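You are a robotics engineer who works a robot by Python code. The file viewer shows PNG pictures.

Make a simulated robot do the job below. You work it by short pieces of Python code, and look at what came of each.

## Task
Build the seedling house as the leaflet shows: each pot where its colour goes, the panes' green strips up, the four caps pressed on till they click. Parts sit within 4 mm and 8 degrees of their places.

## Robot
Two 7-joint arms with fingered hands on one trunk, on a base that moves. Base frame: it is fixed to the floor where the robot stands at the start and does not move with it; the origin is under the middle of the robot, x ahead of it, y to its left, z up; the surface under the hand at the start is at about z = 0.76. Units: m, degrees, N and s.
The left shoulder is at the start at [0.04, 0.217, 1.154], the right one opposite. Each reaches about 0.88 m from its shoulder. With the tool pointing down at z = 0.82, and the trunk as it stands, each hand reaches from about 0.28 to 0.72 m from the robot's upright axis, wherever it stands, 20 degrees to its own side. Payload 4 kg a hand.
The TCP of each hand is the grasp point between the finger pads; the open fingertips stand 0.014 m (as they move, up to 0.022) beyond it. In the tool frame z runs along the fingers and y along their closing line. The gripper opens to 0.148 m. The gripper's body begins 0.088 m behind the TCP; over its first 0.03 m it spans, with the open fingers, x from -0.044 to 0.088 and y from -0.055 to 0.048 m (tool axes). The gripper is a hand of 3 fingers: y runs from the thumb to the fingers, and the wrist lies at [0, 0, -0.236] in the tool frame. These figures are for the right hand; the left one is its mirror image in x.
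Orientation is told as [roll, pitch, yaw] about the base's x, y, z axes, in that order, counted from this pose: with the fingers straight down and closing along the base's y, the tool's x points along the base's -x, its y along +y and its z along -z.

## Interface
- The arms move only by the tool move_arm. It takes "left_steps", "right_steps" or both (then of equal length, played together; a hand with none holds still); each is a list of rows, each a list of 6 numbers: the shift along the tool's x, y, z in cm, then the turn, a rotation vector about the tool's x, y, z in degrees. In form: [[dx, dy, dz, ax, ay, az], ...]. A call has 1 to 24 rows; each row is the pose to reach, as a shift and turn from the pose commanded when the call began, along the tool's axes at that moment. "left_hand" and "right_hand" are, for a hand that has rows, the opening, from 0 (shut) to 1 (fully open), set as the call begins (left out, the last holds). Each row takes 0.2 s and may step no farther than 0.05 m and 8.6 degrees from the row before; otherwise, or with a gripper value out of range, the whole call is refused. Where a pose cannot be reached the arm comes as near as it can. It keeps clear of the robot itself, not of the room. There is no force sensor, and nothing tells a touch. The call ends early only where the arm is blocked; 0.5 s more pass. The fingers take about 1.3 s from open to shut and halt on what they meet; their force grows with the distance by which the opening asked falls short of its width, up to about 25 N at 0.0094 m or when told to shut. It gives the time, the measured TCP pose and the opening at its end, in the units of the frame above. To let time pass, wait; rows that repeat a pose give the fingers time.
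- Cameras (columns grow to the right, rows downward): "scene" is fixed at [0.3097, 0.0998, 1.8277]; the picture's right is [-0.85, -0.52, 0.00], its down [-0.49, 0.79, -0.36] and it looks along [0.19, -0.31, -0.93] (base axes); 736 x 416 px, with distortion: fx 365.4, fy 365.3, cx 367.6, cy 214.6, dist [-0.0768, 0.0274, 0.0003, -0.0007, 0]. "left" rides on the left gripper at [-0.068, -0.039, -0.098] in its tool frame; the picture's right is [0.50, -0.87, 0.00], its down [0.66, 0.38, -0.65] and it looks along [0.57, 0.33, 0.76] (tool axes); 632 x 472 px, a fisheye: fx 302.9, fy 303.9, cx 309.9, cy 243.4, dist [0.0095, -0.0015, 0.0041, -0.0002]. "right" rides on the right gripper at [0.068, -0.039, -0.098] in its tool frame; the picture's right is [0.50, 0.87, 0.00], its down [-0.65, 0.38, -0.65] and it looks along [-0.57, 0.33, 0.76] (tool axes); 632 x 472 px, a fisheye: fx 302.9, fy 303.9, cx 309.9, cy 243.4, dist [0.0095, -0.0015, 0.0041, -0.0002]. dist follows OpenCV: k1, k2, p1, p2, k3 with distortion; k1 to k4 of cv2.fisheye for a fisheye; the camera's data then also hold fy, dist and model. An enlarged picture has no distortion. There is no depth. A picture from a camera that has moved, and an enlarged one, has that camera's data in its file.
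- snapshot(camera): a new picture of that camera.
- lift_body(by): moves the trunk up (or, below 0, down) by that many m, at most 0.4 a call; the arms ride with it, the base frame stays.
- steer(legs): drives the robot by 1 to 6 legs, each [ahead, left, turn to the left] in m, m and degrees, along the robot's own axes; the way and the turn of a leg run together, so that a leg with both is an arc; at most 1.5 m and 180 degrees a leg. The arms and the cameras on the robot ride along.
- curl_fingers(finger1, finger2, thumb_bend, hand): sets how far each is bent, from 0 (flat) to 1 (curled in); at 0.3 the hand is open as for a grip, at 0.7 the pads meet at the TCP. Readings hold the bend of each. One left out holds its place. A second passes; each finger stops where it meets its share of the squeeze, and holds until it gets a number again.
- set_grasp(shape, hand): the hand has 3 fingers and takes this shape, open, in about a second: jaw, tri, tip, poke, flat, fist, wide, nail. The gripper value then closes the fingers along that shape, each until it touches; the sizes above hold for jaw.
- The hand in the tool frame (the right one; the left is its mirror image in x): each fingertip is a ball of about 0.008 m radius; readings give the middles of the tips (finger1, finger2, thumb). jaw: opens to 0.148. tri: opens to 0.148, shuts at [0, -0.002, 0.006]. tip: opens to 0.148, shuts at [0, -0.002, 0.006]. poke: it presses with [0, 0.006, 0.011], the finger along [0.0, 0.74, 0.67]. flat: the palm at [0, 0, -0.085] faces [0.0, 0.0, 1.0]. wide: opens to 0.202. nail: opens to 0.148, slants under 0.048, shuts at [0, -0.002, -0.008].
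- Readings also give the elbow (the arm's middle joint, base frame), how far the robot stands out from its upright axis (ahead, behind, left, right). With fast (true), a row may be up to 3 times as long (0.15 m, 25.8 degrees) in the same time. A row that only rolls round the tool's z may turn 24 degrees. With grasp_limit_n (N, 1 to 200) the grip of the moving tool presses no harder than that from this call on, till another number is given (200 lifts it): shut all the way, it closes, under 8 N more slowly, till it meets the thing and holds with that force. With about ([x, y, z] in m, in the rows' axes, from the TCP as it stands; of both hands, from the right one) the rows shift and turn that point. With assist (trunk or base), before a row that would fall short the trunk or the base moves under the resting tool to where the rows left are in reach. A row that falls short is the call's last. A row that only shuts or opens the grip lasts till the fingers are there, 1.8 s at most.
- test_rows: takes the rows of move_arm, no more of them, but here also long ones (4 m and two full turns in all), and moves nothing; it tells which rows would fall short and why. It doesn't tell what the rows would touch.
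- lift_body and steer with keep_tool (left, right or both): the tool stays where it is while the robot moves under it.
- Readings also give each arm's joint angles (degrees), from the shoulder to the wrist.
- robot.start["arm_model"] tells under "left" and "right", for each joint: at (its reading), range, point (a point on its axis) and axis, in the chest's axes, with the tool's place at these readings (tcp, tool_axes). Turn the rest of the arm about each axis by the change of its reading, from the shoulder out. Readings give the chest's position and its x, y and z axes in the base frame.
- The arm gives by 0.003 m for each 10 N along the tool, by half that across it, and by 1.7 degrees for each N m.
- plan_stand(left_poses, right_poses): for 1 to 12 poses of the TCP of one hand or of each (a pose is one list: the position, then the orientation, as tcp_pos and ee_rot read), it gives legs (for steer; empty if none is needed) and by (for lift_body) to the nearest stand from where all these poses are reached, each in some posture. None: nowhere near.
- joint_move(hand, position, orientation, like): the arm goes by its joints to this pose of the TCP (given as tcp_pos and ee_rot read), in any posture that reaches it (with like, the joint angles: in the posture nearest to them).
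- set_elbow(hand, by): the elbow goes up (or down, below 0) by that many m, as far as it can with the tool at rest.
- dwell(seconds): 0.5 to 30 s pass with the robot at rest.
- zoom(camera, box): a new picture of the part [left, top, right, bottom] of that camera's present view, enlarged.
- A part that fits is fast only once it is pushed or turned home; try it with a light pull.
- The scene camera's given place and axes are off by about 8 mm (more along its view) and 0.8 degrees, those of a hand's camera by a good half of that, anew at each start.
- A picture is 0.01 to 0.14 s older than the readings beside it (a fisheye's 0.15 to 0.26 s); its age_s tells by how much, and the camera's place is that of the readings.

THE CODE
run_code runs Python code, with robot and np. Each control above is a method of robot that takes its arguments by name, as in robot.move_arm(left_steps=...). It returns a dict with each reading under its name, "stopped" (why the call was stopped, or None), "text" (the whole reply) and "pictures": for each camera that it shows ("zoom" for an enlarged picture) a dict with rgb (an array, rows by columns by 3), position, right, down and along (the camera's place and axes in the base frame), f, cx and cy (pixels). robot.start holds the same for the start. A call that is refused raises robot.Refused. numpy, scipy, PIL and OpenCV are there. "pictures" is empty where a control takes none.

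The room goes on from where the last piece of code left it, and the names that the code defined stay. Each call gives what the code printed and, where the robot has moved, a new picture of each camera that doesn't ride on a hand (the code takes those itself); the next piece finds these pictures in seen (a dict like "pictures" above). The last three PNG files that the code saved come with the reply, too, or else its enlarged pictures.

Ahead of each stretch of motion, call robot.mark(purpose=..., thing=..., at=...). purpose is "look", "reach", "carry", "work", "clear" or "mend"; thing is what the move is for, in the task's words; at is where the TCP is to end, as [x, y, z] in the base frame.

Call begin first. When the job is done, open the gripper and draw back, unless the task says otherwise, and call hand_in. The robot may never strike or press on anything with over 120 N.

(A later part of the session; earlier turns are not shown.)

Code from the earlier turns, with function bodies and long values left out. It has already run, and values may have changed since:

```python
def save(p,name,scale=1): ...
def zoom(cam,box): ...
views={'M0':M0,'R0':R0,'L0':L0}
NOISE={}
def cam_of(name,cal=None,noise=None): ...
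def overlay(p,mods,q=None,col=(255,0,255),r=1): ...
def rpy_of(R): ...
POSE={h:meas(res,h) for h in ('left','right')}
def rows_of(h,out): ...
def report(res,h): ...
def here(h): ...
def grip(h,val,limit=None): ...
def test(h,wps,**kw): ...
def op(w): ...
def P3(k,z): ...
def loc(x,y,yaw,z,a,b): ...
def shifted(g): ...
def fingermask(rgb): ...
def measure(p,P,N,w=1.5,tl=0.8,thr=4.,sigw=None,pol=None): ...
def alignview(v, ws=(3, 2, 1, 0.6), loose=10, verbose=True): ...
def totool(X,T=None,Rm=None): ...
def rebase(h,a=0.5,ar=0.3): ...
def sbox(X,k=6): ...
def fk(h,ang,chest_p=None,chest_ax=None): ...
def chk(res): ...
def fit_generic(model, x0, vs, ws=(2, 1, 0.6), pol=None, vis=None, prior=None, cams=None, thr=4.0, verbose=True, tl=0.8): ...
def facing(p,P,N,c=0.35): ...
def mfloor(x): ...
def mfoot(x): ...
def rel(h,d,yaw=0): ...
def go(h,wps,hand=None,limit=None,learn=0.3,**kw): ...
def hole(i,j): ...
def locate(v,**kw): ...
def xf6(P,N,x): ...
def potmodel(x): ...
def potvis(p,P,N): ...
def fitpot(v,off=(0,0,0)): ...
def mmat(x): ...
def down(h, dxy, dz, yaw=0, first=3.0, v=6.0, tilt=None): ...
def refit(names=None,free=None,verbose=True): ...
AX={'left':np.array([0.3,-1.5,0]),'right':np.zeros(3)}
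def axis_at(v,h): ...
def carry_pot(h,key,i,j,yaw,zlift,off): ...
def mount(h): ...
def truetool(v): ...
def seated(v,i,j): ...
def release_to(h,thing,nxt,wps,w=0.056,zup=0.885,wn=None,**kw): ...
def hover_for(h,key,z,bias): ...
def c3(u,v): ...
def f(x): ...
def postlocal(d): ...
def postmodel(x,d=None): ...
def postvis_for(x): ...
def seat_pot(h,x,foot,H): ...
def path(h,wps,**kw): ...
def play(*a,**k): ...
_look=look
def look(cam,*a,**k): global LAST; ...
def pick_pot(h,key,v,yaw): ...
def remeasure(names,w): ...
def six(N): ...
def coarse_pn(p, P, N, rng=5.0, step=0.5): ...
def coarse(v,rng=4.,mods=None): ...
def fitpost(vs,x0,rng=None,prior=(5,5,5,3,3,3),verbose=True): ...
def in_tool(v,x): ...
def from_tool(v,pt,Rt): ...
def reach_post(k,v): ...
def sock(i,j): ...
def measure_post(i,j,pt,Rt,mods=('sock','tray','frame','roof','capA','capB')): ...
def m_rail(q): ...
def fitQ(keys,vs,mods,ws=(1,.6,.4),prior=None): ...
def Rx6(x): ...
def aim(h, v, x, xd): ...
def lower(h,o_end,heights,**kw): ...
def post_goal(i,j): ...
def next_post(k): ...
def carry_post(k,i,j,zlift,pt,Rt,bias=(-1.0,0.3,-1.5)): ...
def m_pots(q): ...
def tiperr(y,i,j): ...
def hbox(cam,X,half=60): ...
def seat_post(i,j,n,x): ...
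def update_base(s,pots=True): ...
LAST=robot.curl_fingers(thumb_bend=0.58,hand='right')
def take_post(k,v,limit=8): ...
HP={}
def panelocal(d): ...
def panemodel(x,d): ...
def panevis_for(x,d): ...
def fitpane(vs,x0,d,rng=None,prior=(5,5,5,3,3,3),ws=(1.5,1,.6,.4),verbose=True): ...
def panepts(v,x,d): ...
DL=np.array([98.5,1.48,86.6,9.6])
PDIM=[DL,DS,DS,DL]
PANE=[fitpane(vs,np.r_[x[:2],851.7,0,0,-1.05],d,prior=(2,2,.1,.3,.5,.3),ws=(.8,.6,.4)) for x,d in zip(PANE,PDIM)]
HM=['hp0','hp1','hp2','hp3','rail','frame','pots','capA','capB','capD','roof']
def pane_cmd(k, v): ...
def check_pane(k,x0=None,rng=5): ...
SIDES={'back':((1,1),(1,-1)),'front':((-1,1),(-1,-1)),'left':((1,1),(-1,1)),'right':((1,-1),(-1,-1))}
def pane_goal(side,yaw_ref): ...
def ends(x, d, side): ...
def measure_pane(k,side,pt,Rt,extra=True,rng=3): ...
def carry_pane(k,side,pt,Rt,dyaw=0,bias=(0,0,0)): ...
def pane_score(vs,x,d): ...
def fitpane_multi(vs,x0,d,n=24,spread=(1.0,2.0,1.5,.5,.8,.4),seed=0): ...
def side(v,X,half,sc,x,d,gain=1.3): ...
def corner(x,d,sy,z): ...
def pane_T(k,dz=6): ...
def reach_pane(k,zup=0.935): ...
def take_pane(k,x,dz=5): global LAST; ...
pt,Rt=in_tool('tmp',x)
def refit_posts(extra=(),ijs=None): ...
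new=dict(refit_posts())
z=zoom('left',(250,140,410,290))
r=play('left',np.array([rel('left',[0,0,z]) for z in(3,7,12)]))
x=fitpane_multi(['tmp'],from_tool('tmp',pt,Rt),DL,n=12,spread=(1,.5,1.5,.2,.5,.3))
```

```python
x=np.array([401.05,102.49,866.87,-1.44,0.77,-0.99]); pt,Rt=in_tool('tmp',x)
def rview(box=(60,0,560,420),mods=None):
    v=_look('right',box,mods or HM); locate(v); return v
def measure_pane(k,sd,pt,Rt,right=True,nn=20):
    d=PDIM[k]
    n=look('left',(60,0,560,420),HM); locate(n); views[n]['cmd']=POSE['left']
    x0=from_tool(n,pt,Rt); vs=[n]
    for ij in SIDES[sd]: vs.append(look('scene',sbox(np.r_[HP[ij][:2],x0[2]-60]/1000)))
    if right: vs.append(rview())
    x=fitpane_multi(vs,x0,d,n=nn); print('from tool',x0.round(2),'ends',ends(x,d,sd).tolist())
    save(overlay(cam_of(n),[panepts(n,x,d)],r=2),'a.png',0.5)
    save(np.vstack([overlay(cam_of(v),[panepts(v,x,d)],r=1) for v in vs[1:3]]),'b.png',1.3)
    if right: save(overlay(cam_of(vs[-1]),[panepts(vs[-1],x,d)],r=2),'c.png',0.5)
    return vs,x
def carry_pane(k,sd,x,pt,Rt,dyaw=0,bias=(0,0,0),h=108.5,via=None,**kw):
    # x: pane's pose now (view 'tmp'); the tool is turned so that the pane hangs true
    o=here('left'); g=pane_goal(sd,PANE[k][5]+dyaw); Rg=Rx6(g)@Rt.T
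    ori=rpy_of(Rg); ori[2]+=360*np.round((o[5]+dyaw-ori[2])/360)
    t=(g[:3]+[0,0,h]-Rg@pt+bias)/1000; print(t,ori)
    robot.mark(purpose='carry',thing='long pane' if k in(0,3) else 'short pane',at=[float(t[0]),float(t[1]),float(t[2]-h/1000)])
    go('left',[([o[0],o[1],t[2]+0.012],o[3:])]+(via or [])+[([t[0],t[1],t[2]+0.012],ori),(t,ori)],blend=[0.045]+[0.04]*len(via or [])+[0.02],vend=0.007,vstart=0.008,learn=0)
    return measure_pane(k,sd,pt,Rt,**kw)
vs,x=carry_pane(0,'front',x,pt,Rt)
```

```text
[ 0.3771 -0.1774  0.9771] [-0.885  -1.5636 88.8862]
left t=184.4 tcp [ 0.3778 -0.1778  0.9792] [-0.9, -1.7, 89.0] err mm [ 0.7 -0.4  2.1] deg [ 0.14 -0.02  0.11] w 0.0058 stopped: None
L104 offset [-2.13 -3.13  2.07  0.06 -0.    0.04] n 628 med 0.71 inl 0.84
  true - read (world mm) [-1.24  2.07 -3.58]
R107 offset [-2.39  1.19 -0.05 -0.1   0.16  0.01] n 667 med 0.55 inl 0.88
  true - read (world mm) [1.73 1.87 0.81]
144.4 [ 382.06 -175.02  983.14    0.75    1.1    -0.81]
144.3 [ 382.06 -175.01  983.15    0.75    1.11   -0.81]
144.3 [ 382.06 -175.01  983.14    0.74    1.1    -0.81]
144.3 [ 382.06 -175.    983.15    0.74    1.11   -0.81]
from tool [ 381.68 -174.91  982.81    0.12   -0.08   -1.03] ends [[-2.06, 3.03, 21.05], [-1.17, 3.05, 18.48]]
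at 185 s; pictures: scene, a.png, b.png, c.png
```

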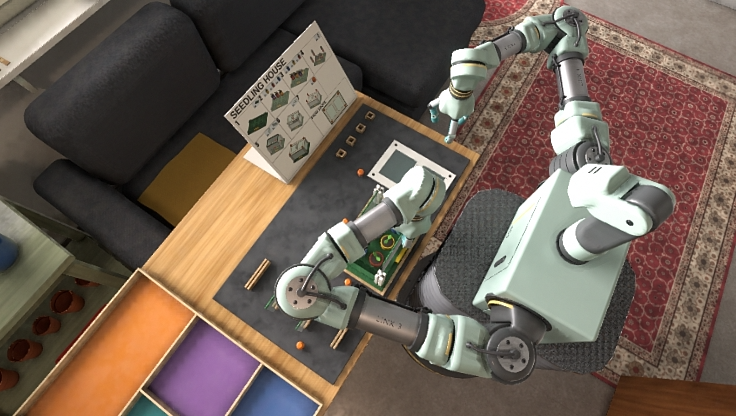

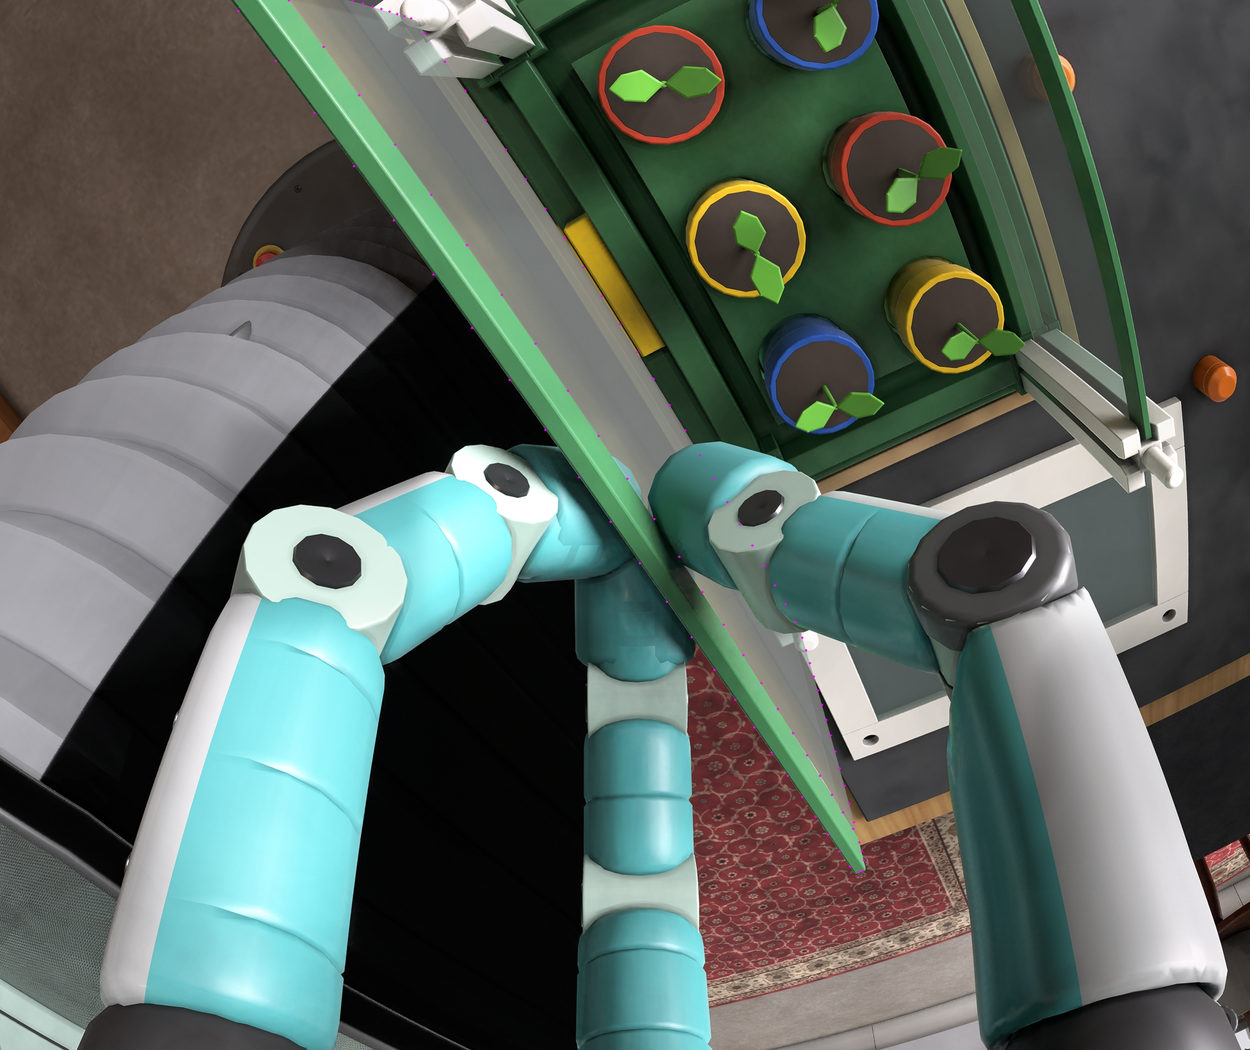

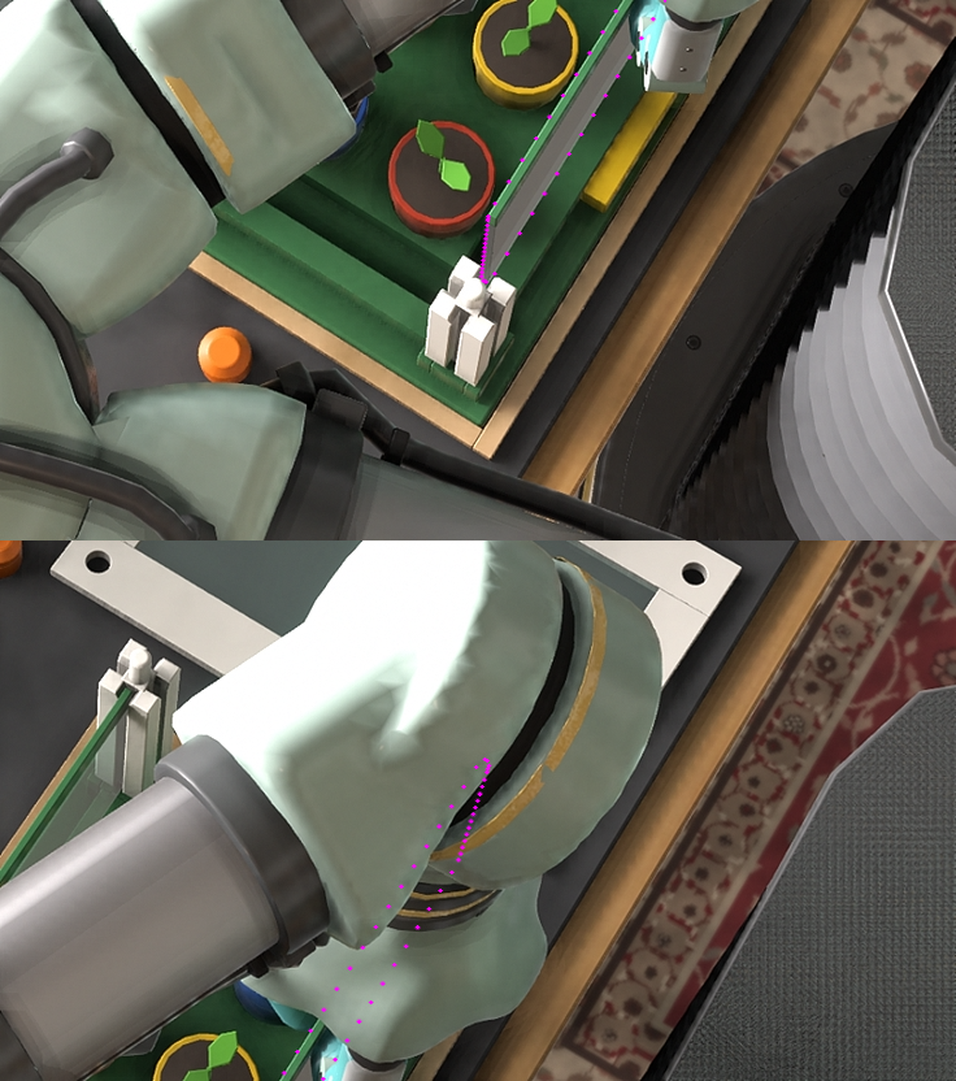

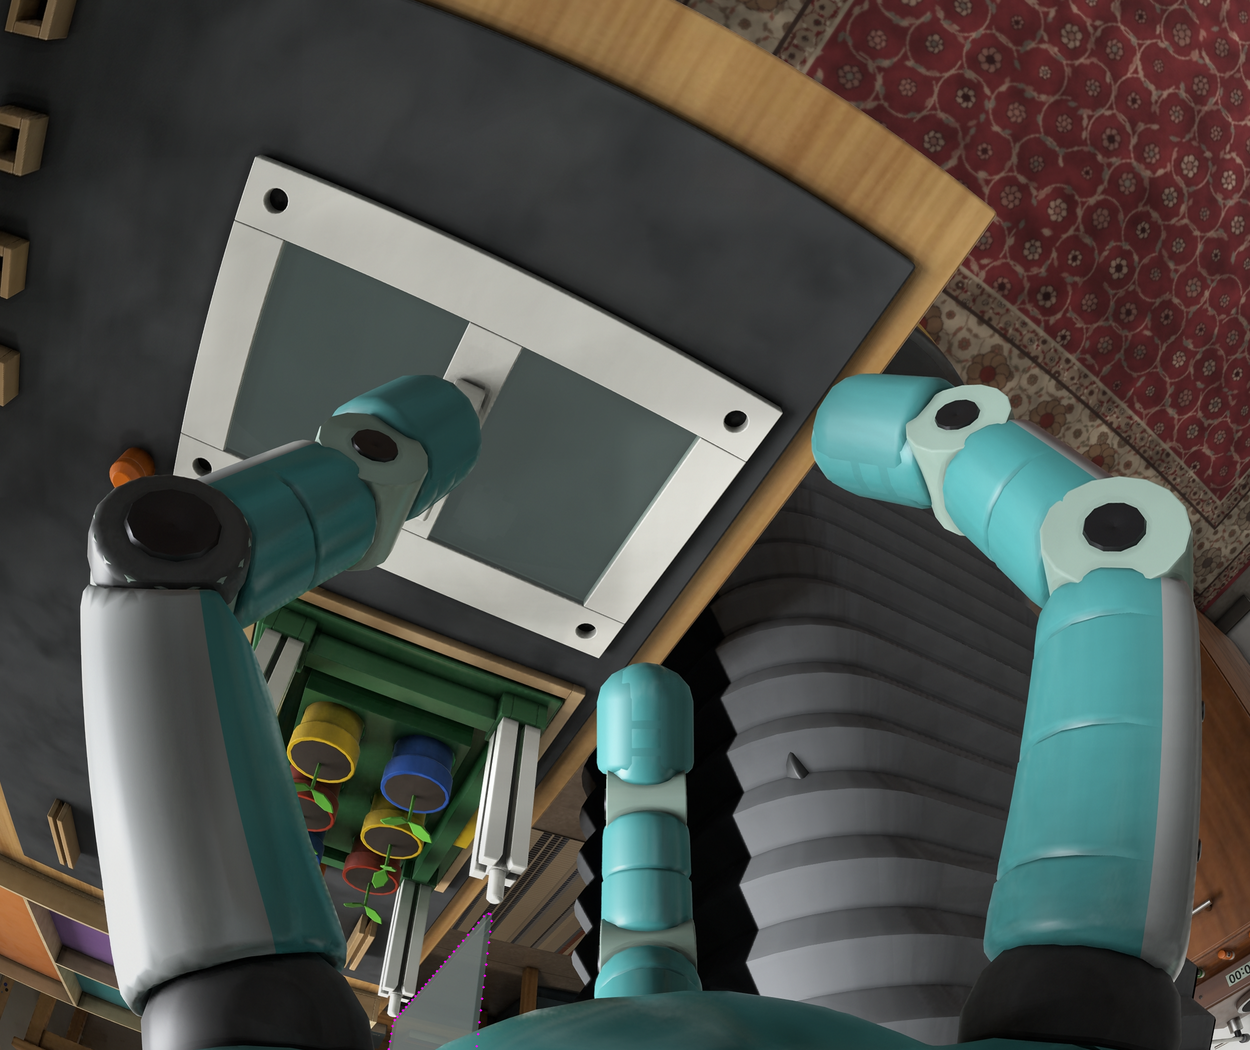

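```python
def approach_pane(k,sd,vs,x,**kw):
    n=vs[0]; g=pane_goal(sd,x[5]); oe=aim('left',n,x,g); pt,Rt=in_tool(n,x)
    robot.mark(purpose='carry',thing='long pane' if k in(0,3) else 'short pane',at=[float(a) for a in oe[:3]])
    o0=here('left'); om=oe.copy(); om[2]+=0.1075
    rows=[(o0+om)/2,om]
    for z in (104,99,95,92): o=oe.copy(); o[2]+=z/1000; rows.append(o)
    play('left',np.array(rows)); return measure_pane(k,sd,pt,Rt,nn=12,**kw)
def enter_pane(k,sd,vs,x,hs=(91,89.5,87.5,85,82,78,73),**kw):
    n=vs[0]; g=pane_goal(sd,x[5]); oe=aim('left',n,x,g); pt,Rt=in_tool(n,x)
    robot.mark(purpose='carry',thing='long pane' if k in(0,3) else 'short pane',at=[float(a) for a in oe[:3]])
    lower('left',oe,hs); return measure_pane(k,sd,pt,Rt,nn=8,**kw)
vs,x=approach_pane(0,'front',vs,x)
```

```text
left t=186.6 tcp [ 0.3785 -0.1784  0.9631] [-1.9, -0.9, 88.4] err mm [1.3 1.  1.6] deg [ 0.08  0.09 -0.24] w 0.0058 stopped: None
L108 offset [-1.06 -2.27  0.26  0.01 -0.03 -0.  ] n 622 med 0.78 inl 0.83
  true - read (world mm) [-0.03  1.9  -1.65]
R111 offset [-2.41  1.24  0.01 -0.1   0.15  0.03] n 663 med 0.54 inl 0.88
  true - read (world mm) [1.72 1.94 0.79]
142.4 [ 382.04 -176.92  967.4    -0.22    0.19   -1.01]
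142.3 [ 382.04 -176.92  967.39   -0.22    0.19   -1.01]
142.1 [ 382.04 -177.    967.34   -0.16    0.2    -1.02]
142.0 [ 382.04 -177.04  967.34   -0.14    0.2    -1.02]
from tool [ 382.05 -177.37  967.59   -0.01    0.13   -1.33] ends [[-0.34, -0.31, 3.62], [-0.09, -0.31, 4.38]]
at 187 s; pictures: scene, a.png, b.png, c.png
```

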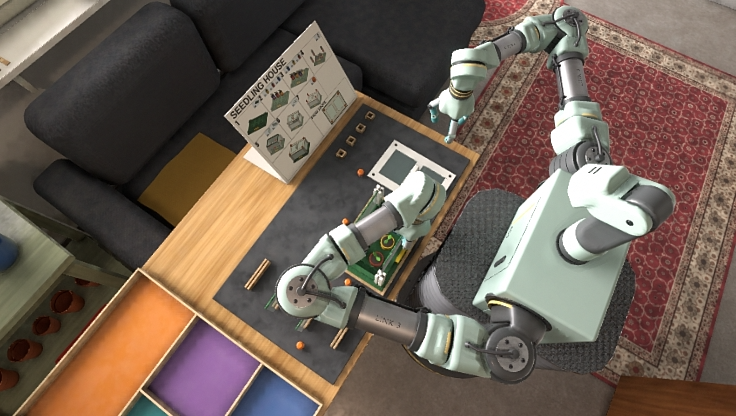

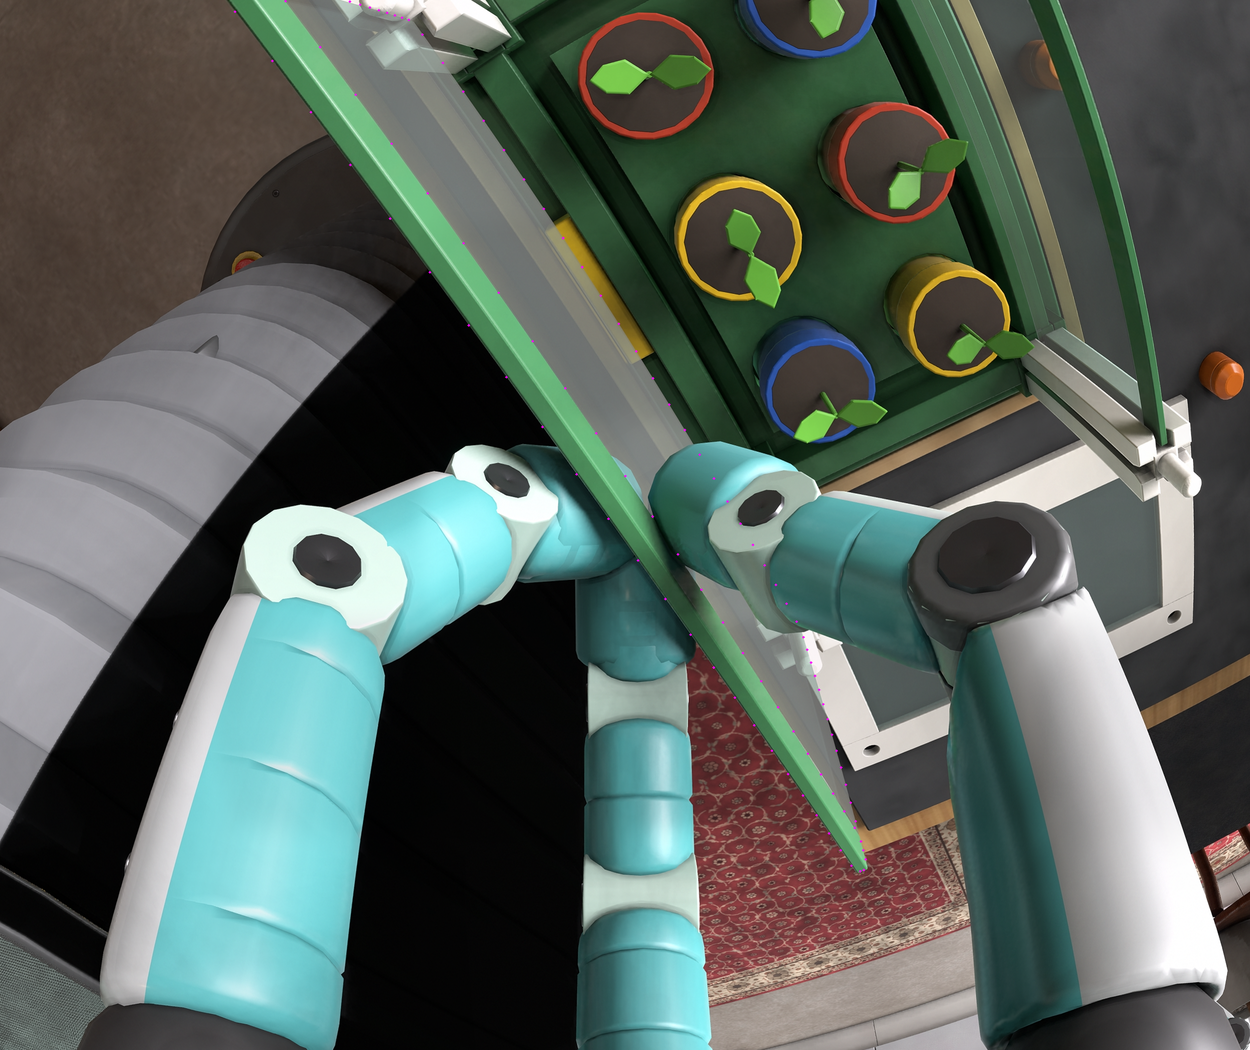

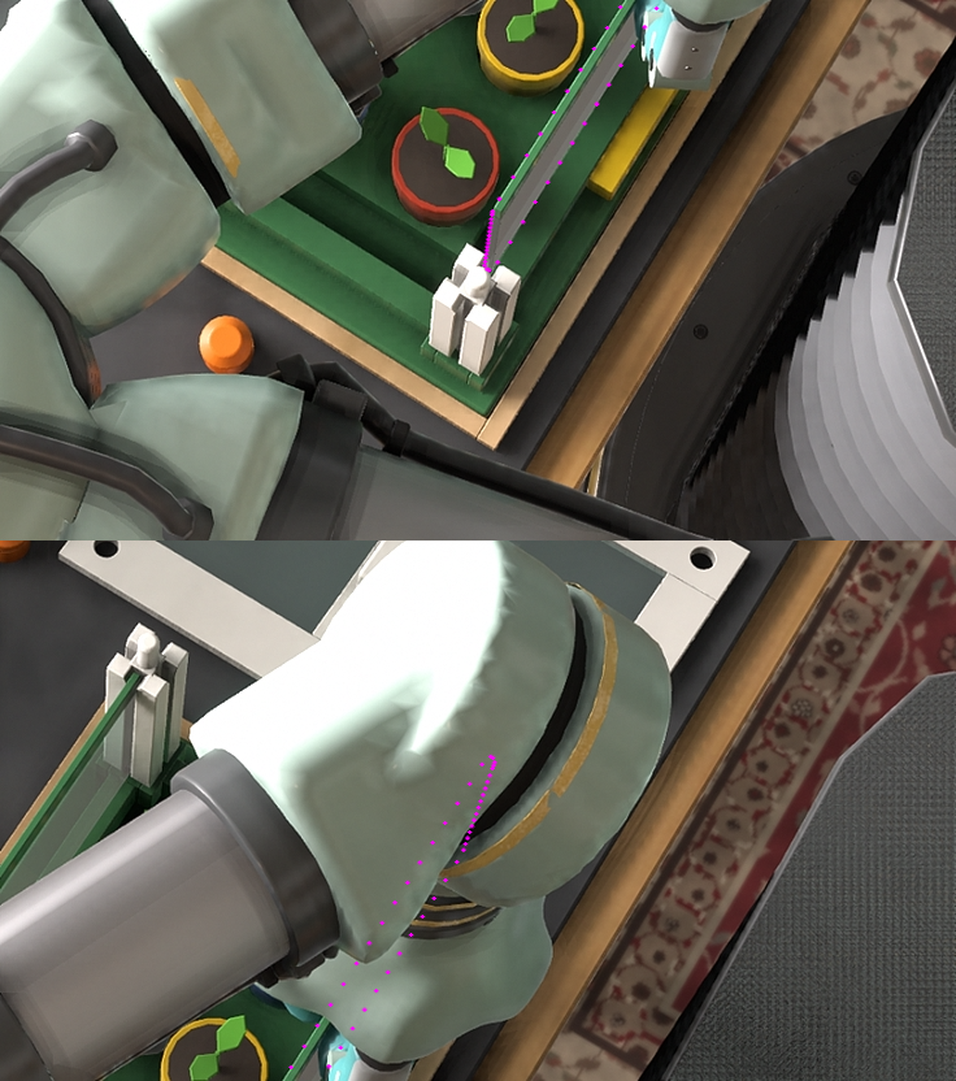

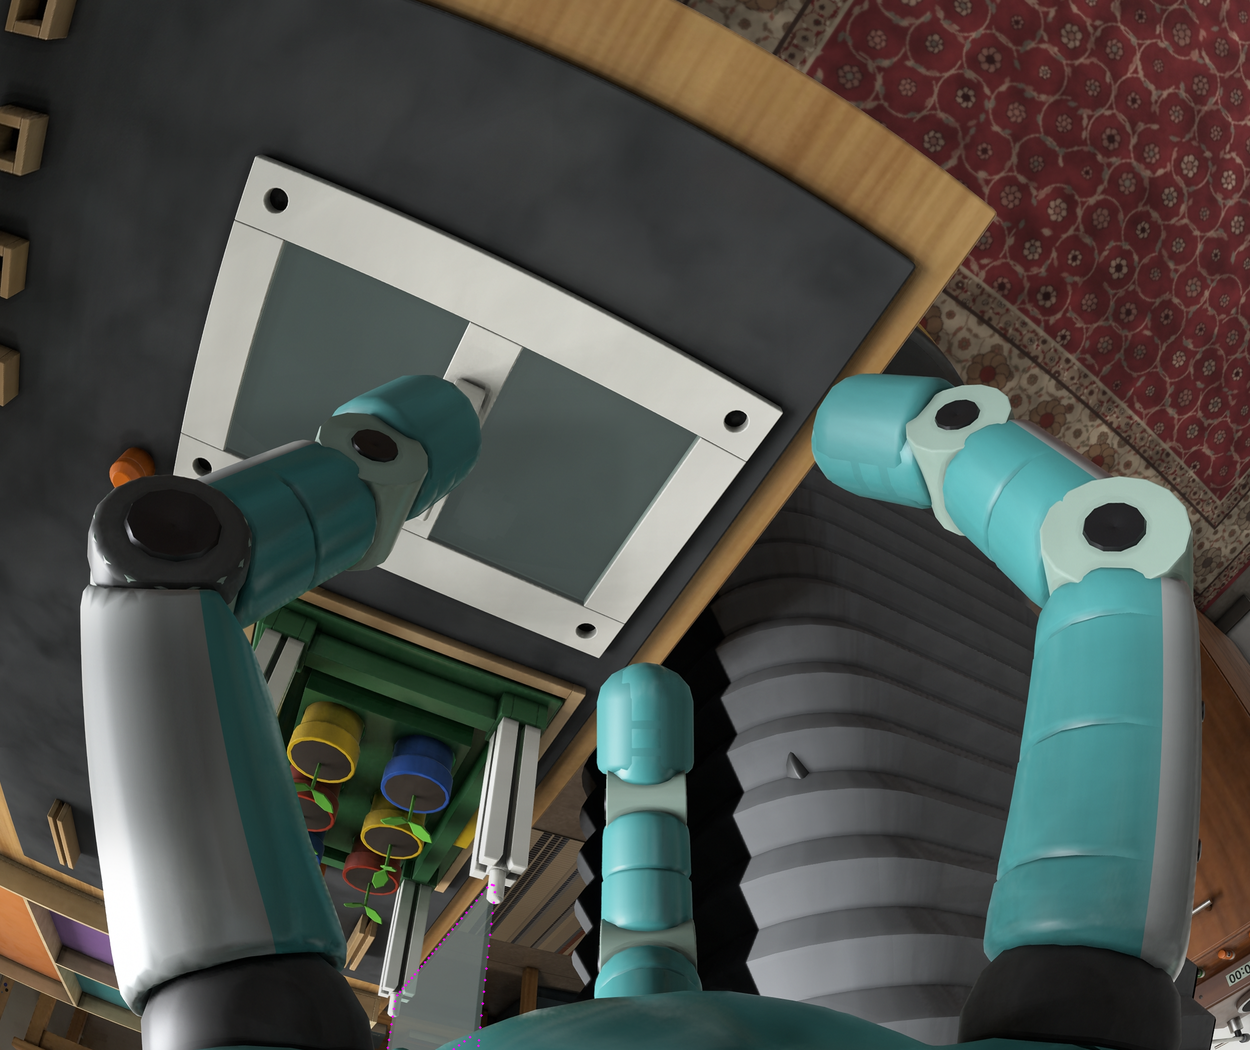

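```python
def seat_pane(k,sd,vs,x,hs=(90.5,88.5,86,83,79,73,66,58,49,40,31,23,16,10,5.5,2.5,0.8,-0.2)):
    n=vs[0]; g=pane_goal(sd,x[5]); oe=aim('left',n,x,g); pt,Rt=in_tool(n,x)
    robot.mark(purpose='carry',thing='long pane' if k in(0,3) else 'short pane',at=[float(a) for a in oe[:3]])
    lower('left',oe,hs); d=PDIM[k]
    n=look('left',(60,0,560,420),HM); locate(n); x=from_tool(n,pt,Rt); print('if unmoved in the grip',x.round(2),'goal',g.round(2))
    save(overlay(cam_of(n),[panepts(n,x,d)],r=2),'a.png',0.5)
    ss=[look('scene',sbox(np.r_[HP[ij][:2],850]/1000)) for ij in SIDES[sd]]
    save(np.vstack([overlay(cam_of(v),[panepts(v,g,d)],r=1) for v in ss]),'b.png',1.3)
seat_pane(0,'front',vs,x)
```

```text
left t=191.4 tcp [ 0.3766 -0.181   0.8701] [-2.2, -1.1, 88.4] err mm [-0.5 -1.6  0.5] deg [ 0.06 -0.02 -0.17] w 0.0058 stopped: None
L112 offset [-1.64 -1.64  1.23  0.04  0.04 -0.01] n 481 med 1.19 inl 0.70
  true - read (world mm) [-1.09  1.27 -2.03]
if unmoved in the grip [ 382.14 -176.59  875.68   -0.01   -0.17   -1.04] goal [ 381.96 -176.94  875.68    0.      0.     -1.09]
at 192 s; pictures: scene, a.png, b.png
```

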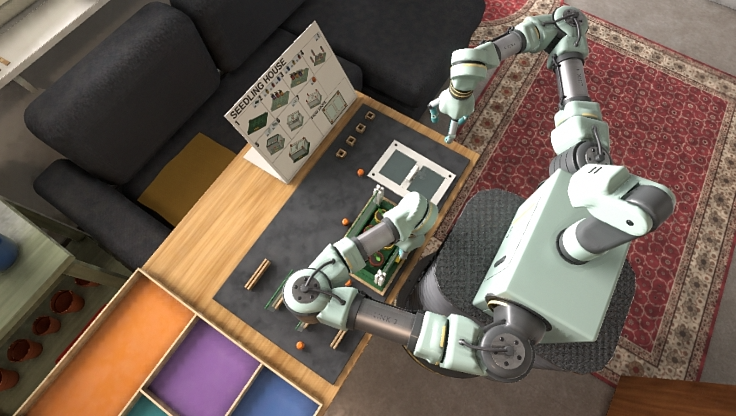

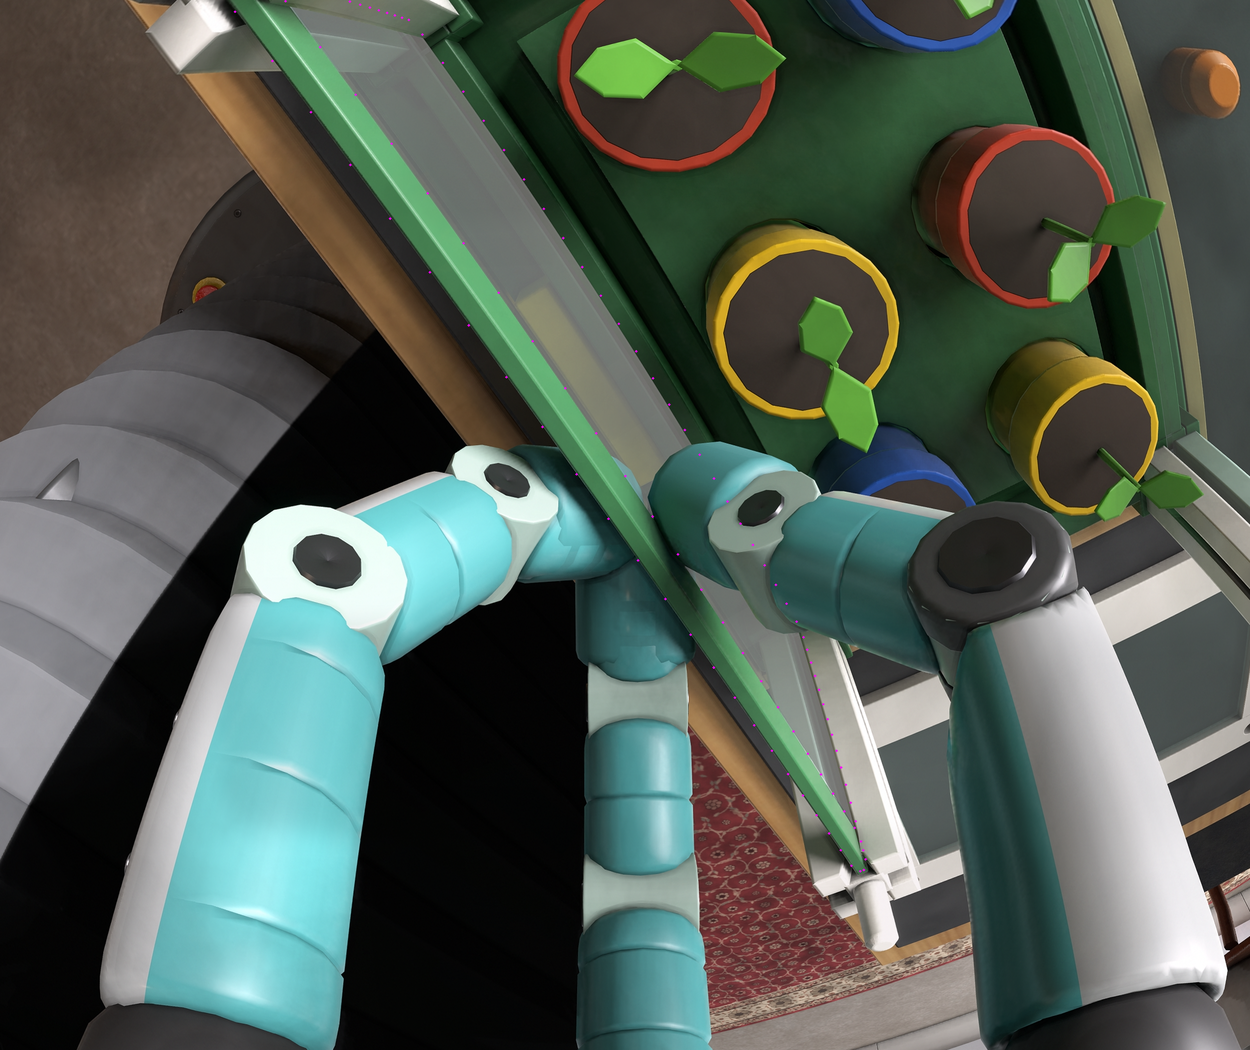

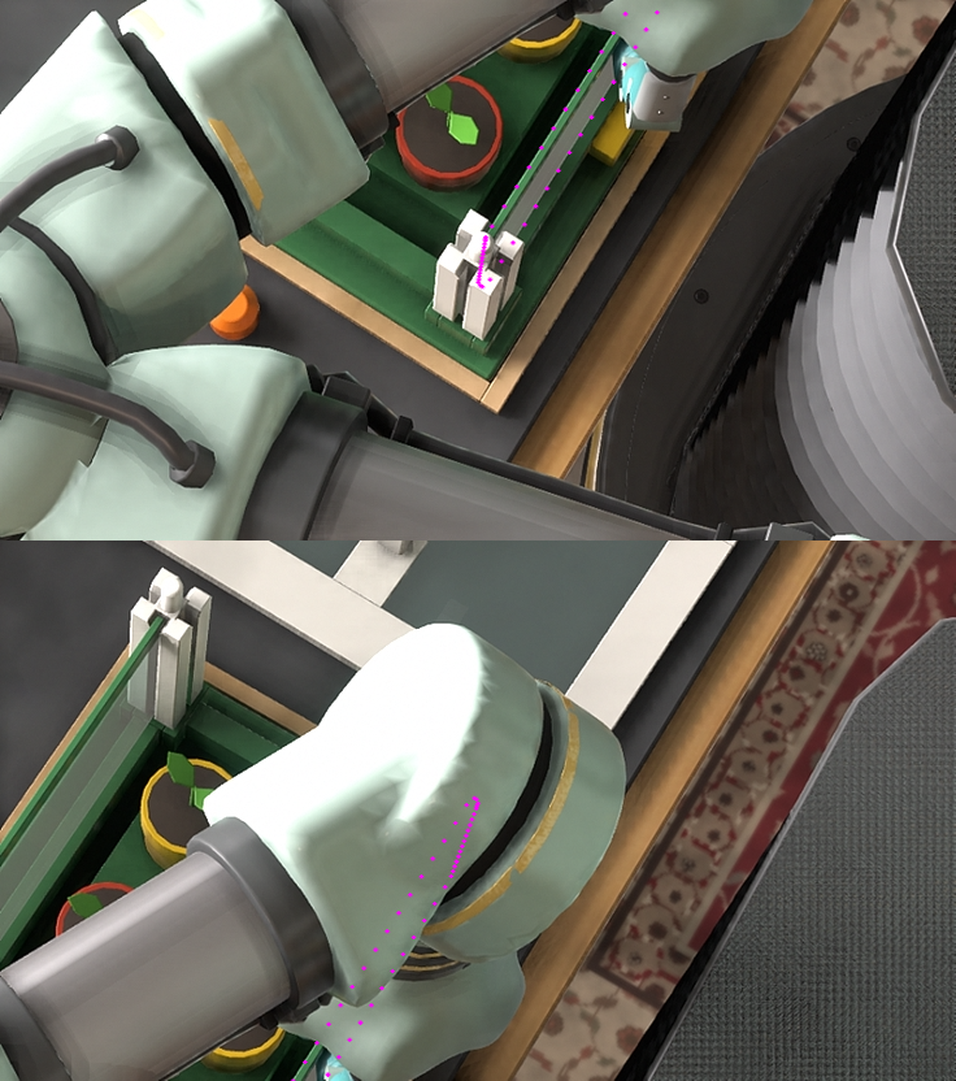

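```python
p0=here('left')[:3]
for k,sd in((1,'right'),(2,'left')):
    Tg=pane_T(k); g=pane_goal(sd,-91)/1000; print(g)
    test('left',[([p0[0],p0[1],0.93],89),([Tg[0],Tg[1],0.93],89),(Tg,89),([Tg[0],Tg[1],0.99],89),([g[0],g[1]+0.004,0.99],-1),([g[0],g[1]+0.004,0.87],-1)])
robot.mark(purpose='clear',thing='long pane',at=[float(p0[0]),float(p0[1]),0.93])
r=grip('left',op(0.045)); print(r['left_bend'])
assert max(r['left_bend'])<0.61
x=reach_pane(1)
```

```text
[ 0.4475 -0.2828  0.8757  0.      0.     -0.0911]
24 every row is in reach
left fingertips at the last pose, as now bent (base frame): [[0.455, -0.274, 0.866], [0.443, -0.274, 0.865], [0.448, -0.289, 0.865]]
[ 0.4517 -0.0737  0.8757  0.      0.     -0.0911]
24 every row is in reach
left fingertips at the last pose, as now bent (base frame): [[0.459, -0.065, 0.866], [0.447, -0.065, 0.865], [0.452, -0.08, 0.865]]
left t=193.3 tcp [ 0.3787 -0.1795  0.868 ] [-2.3, -1.1, 88.4] err mm [ 1.6 -0.1 -1.6] deg [ 0.05 -0.12 -0.18] w 0.0452 stopped: None
[0.58, 0.58, 0.58]
left t=197.0 tcp [0.4973 0.099  0.8797] [-0.2, -0.1, 88.9] err mm [ 2.  -0.2  1.7] deg [ 0.1  -0.2  -0.06] w 0.0453 stopped: None
fit [499.22  97.46 853.31  -0.06   0.07  -1.08] sd [0.04 0.09 0.15 0.1  0.05 0.03] n [87] med 0.34 inl 0.90
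82.1 [499.43  97.5  853.24  -0.2    1.4   -0.99]
82.1 [499.43  97.5  853.25  -0.2    1.4   -0.98]
73.9 [499.22  97.46 853.31  -0.06   0.07  -1.08]
73.9 [499.22  97.46 853.31  -0.06   0.07  -1.08]
pane [499.43  97.5  853.24  -0.2    1.4   -0.99] tool [495.9  99.  879.4] [-0.23 -0.12 88.77]
pane in tool [ 1.18 -1.86 26.17]
at 197 s; pictures: scene, a.png
```

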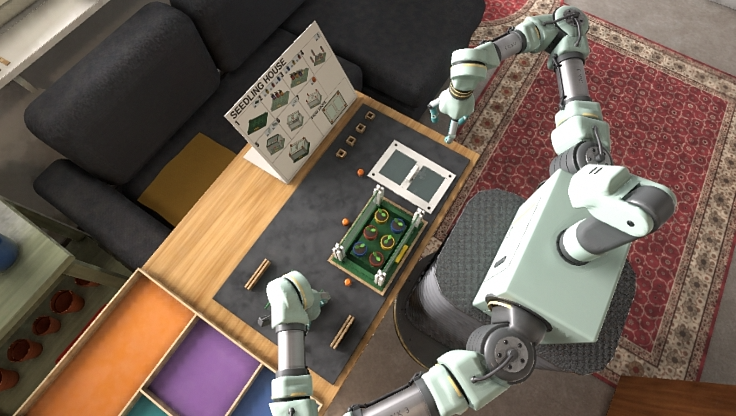

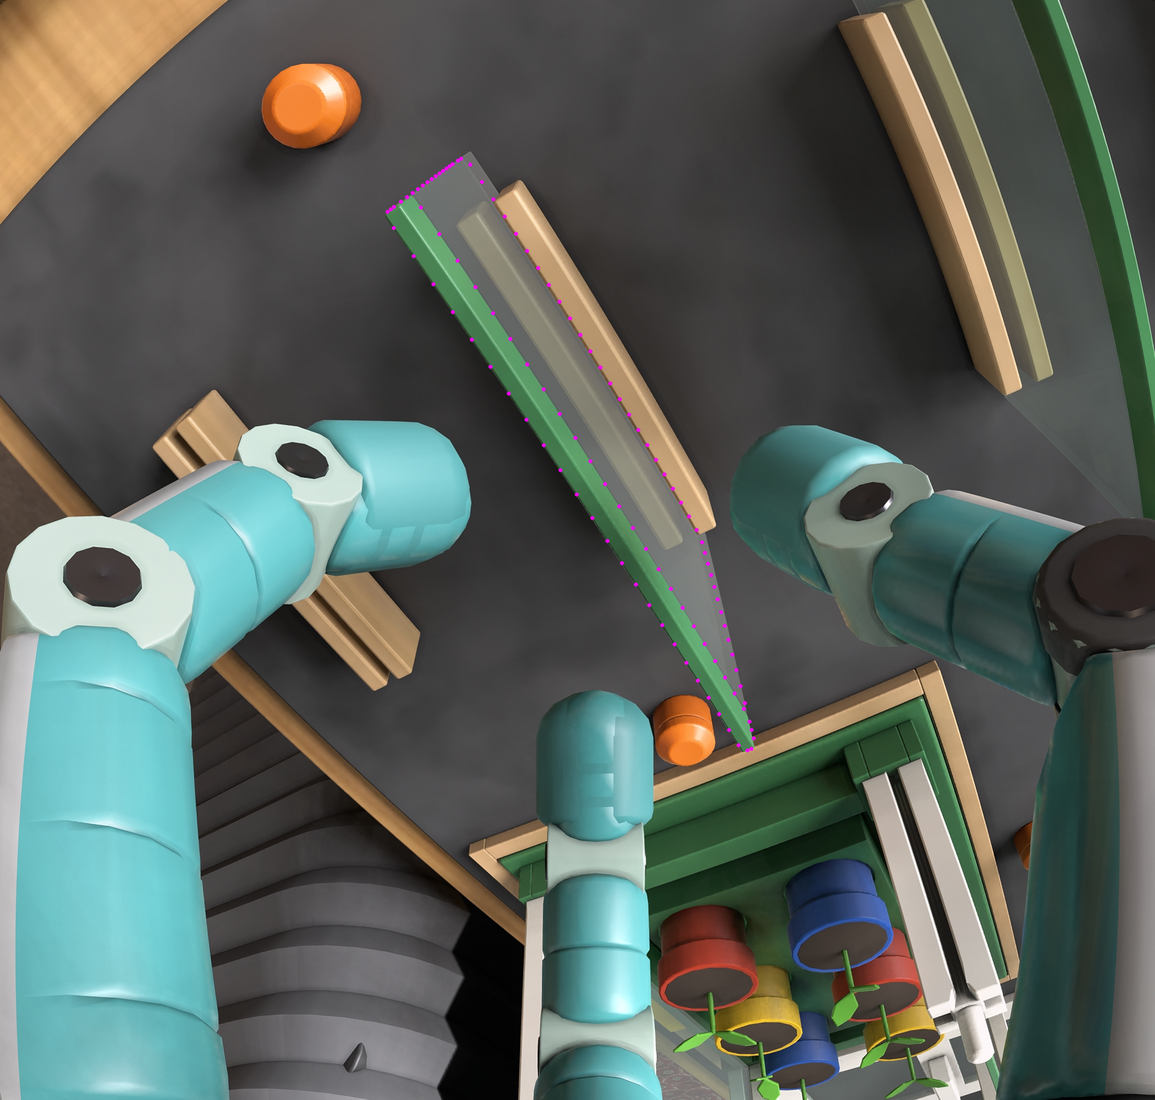

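```python
x=np.array([499.22,97.46,853.31,-0.06,0.07,-1.08])
x,pt,Rt=take_pane(1,x,dz=2.5); print(LAST['left_width'],LAST['left_fingertips'])
new=dict(refit_posts())
```

```text
move [ -0.67  -1.21 -28.6 ]
left t=198.7 tcp [0.497  0.0972 0.8515] [-0.1, -0.1, 88.9] err mm [ 2.4 -0.7  2.1] deg [ 0.1  -0.1  -0.06] w 0.0453 stopped: None
left t=200.9 tcp [0.4971 0.0973 0.8517] [-0.2, -0.1, 88.9] err mm [ 2.5 -0.6  2.3] deg [ 0.1  -0.2  -0.06] w 0.0043 stopped: None
[0.7, 0.69, 0.68]
68.9 [501.45  98.4  853.72   0.42   1.5   -1.16]
66.1 [501.48  98.49 853.8    0.42   1.53  -1.17]
59.4 [498.23  98.32 853.79   0.54   0.57  -1.21]
58.8 [498.22  98.35 853.73   0.47   0.56  -1.2 ]
pane in tool [-0.78 -4.1  -3.91] world [501.45  98.4  853.72   0.42   1.5   -1.16]
0.0046 [[-0.0061, 0.0038, 0.0051], [0.0071, 0.0029, 0.0043], [0.0005, -0.0101, 0.0061]]
fit [519.48 -75.   876.73   0.02   0.13  -1.43] sd [0.09 0.07 0.1  0.08 0.09 0.29] n [157] med 0.48 inl 0.92
(1, 1) [-0.01  0.    0.01  0.01  0.    0.  ]
fit [383.96 -72.33 876.93  -0.02   0.13  -1.57] sd [0.07 0.07 0.1  0.09 0.07 0.26] n [158] med 0.52 inl 0.95
(-1, 1) [ 0.01  0.01  0.   -0.    0.   -0.04]
fit [ 380.02 -281.91  876.83   -0.22    0.19   -1.5 ] sd [0.1  0.09 0.1  0.11 0.1  0.3 ] n [157] med 0.73 inl 0.82
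(-1, -1) [ 0.05 -0.37 -0.   -0.06  0.06  0.15]
fit [ 515.04 -284.16  876.9    -0.09    0.06   -2.57] sd [0.08 0.09 0.1  0.1  0.08 0.3 ] n [157] med 0.54 inl 0.90
(1, -1) [ 0.01  0.    0.    0.   -0.    0.02]
at 201 s; pictures: scene, c.png
```

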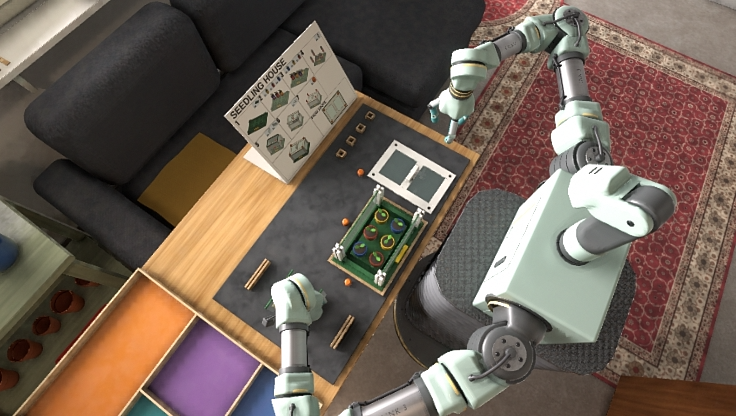

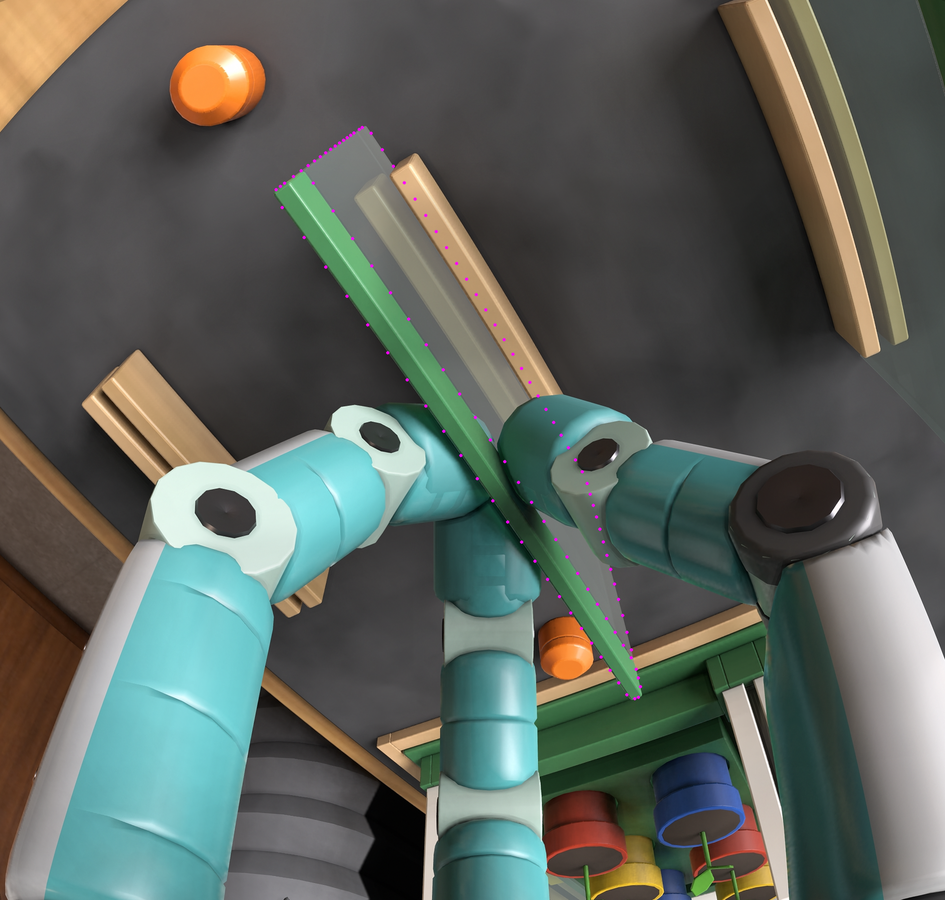

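```python
HP.update(new)
vs,x=carry_pane(1,'right',x,pt,Rt,dyaw=-90)
```

```text
[ 0.4471 -0.2774  0.9801] [-1.7144  0.3607 -1.103 ]
left t=205.4 tcp [ 0.4474 -0.2785  0.982 ] [-1.7, 0.2, -1.2] err mm [ 0.3 -1.1  1.9] deg [ 0.01 -0.16 -0.1 ] w 0.0041 stopped: None
L121 offset [-4.49 -0.48  1.95  0.05  0.04  0.01] n 529 med 0.67 inl 0.84
  true - read (world mm) [ 1.54  4.26 -1.93]
R124 offset [-2.41  1.17  0.01 -0.11  0.16  0.02] n 660 med 0.51 inl 0.88
  true - read (world mm) [1.74 1.89 0.75]
213.5 [ 449.58 -279.79  982.9     0.11    0.26  -91.39]
213.5 [ 449.58 -279.79  982.9     0.11    0.26  -91.39]
212.7 [ 449.58 -279.79  982.9     0.11    0.26  -91.4 ]
212.6 [ 449.57 -279.79  982.91    0.12    0.26  -91.39]
from tool [ 449.38 -279.59  982.67    0.24   -0.17  -90.95] ends [[-3.2, 2.16, 19.62], [-4.15, 2.17, 19.38]]
at 206 s; pictures: scene, a.png, b.png, c.png
```

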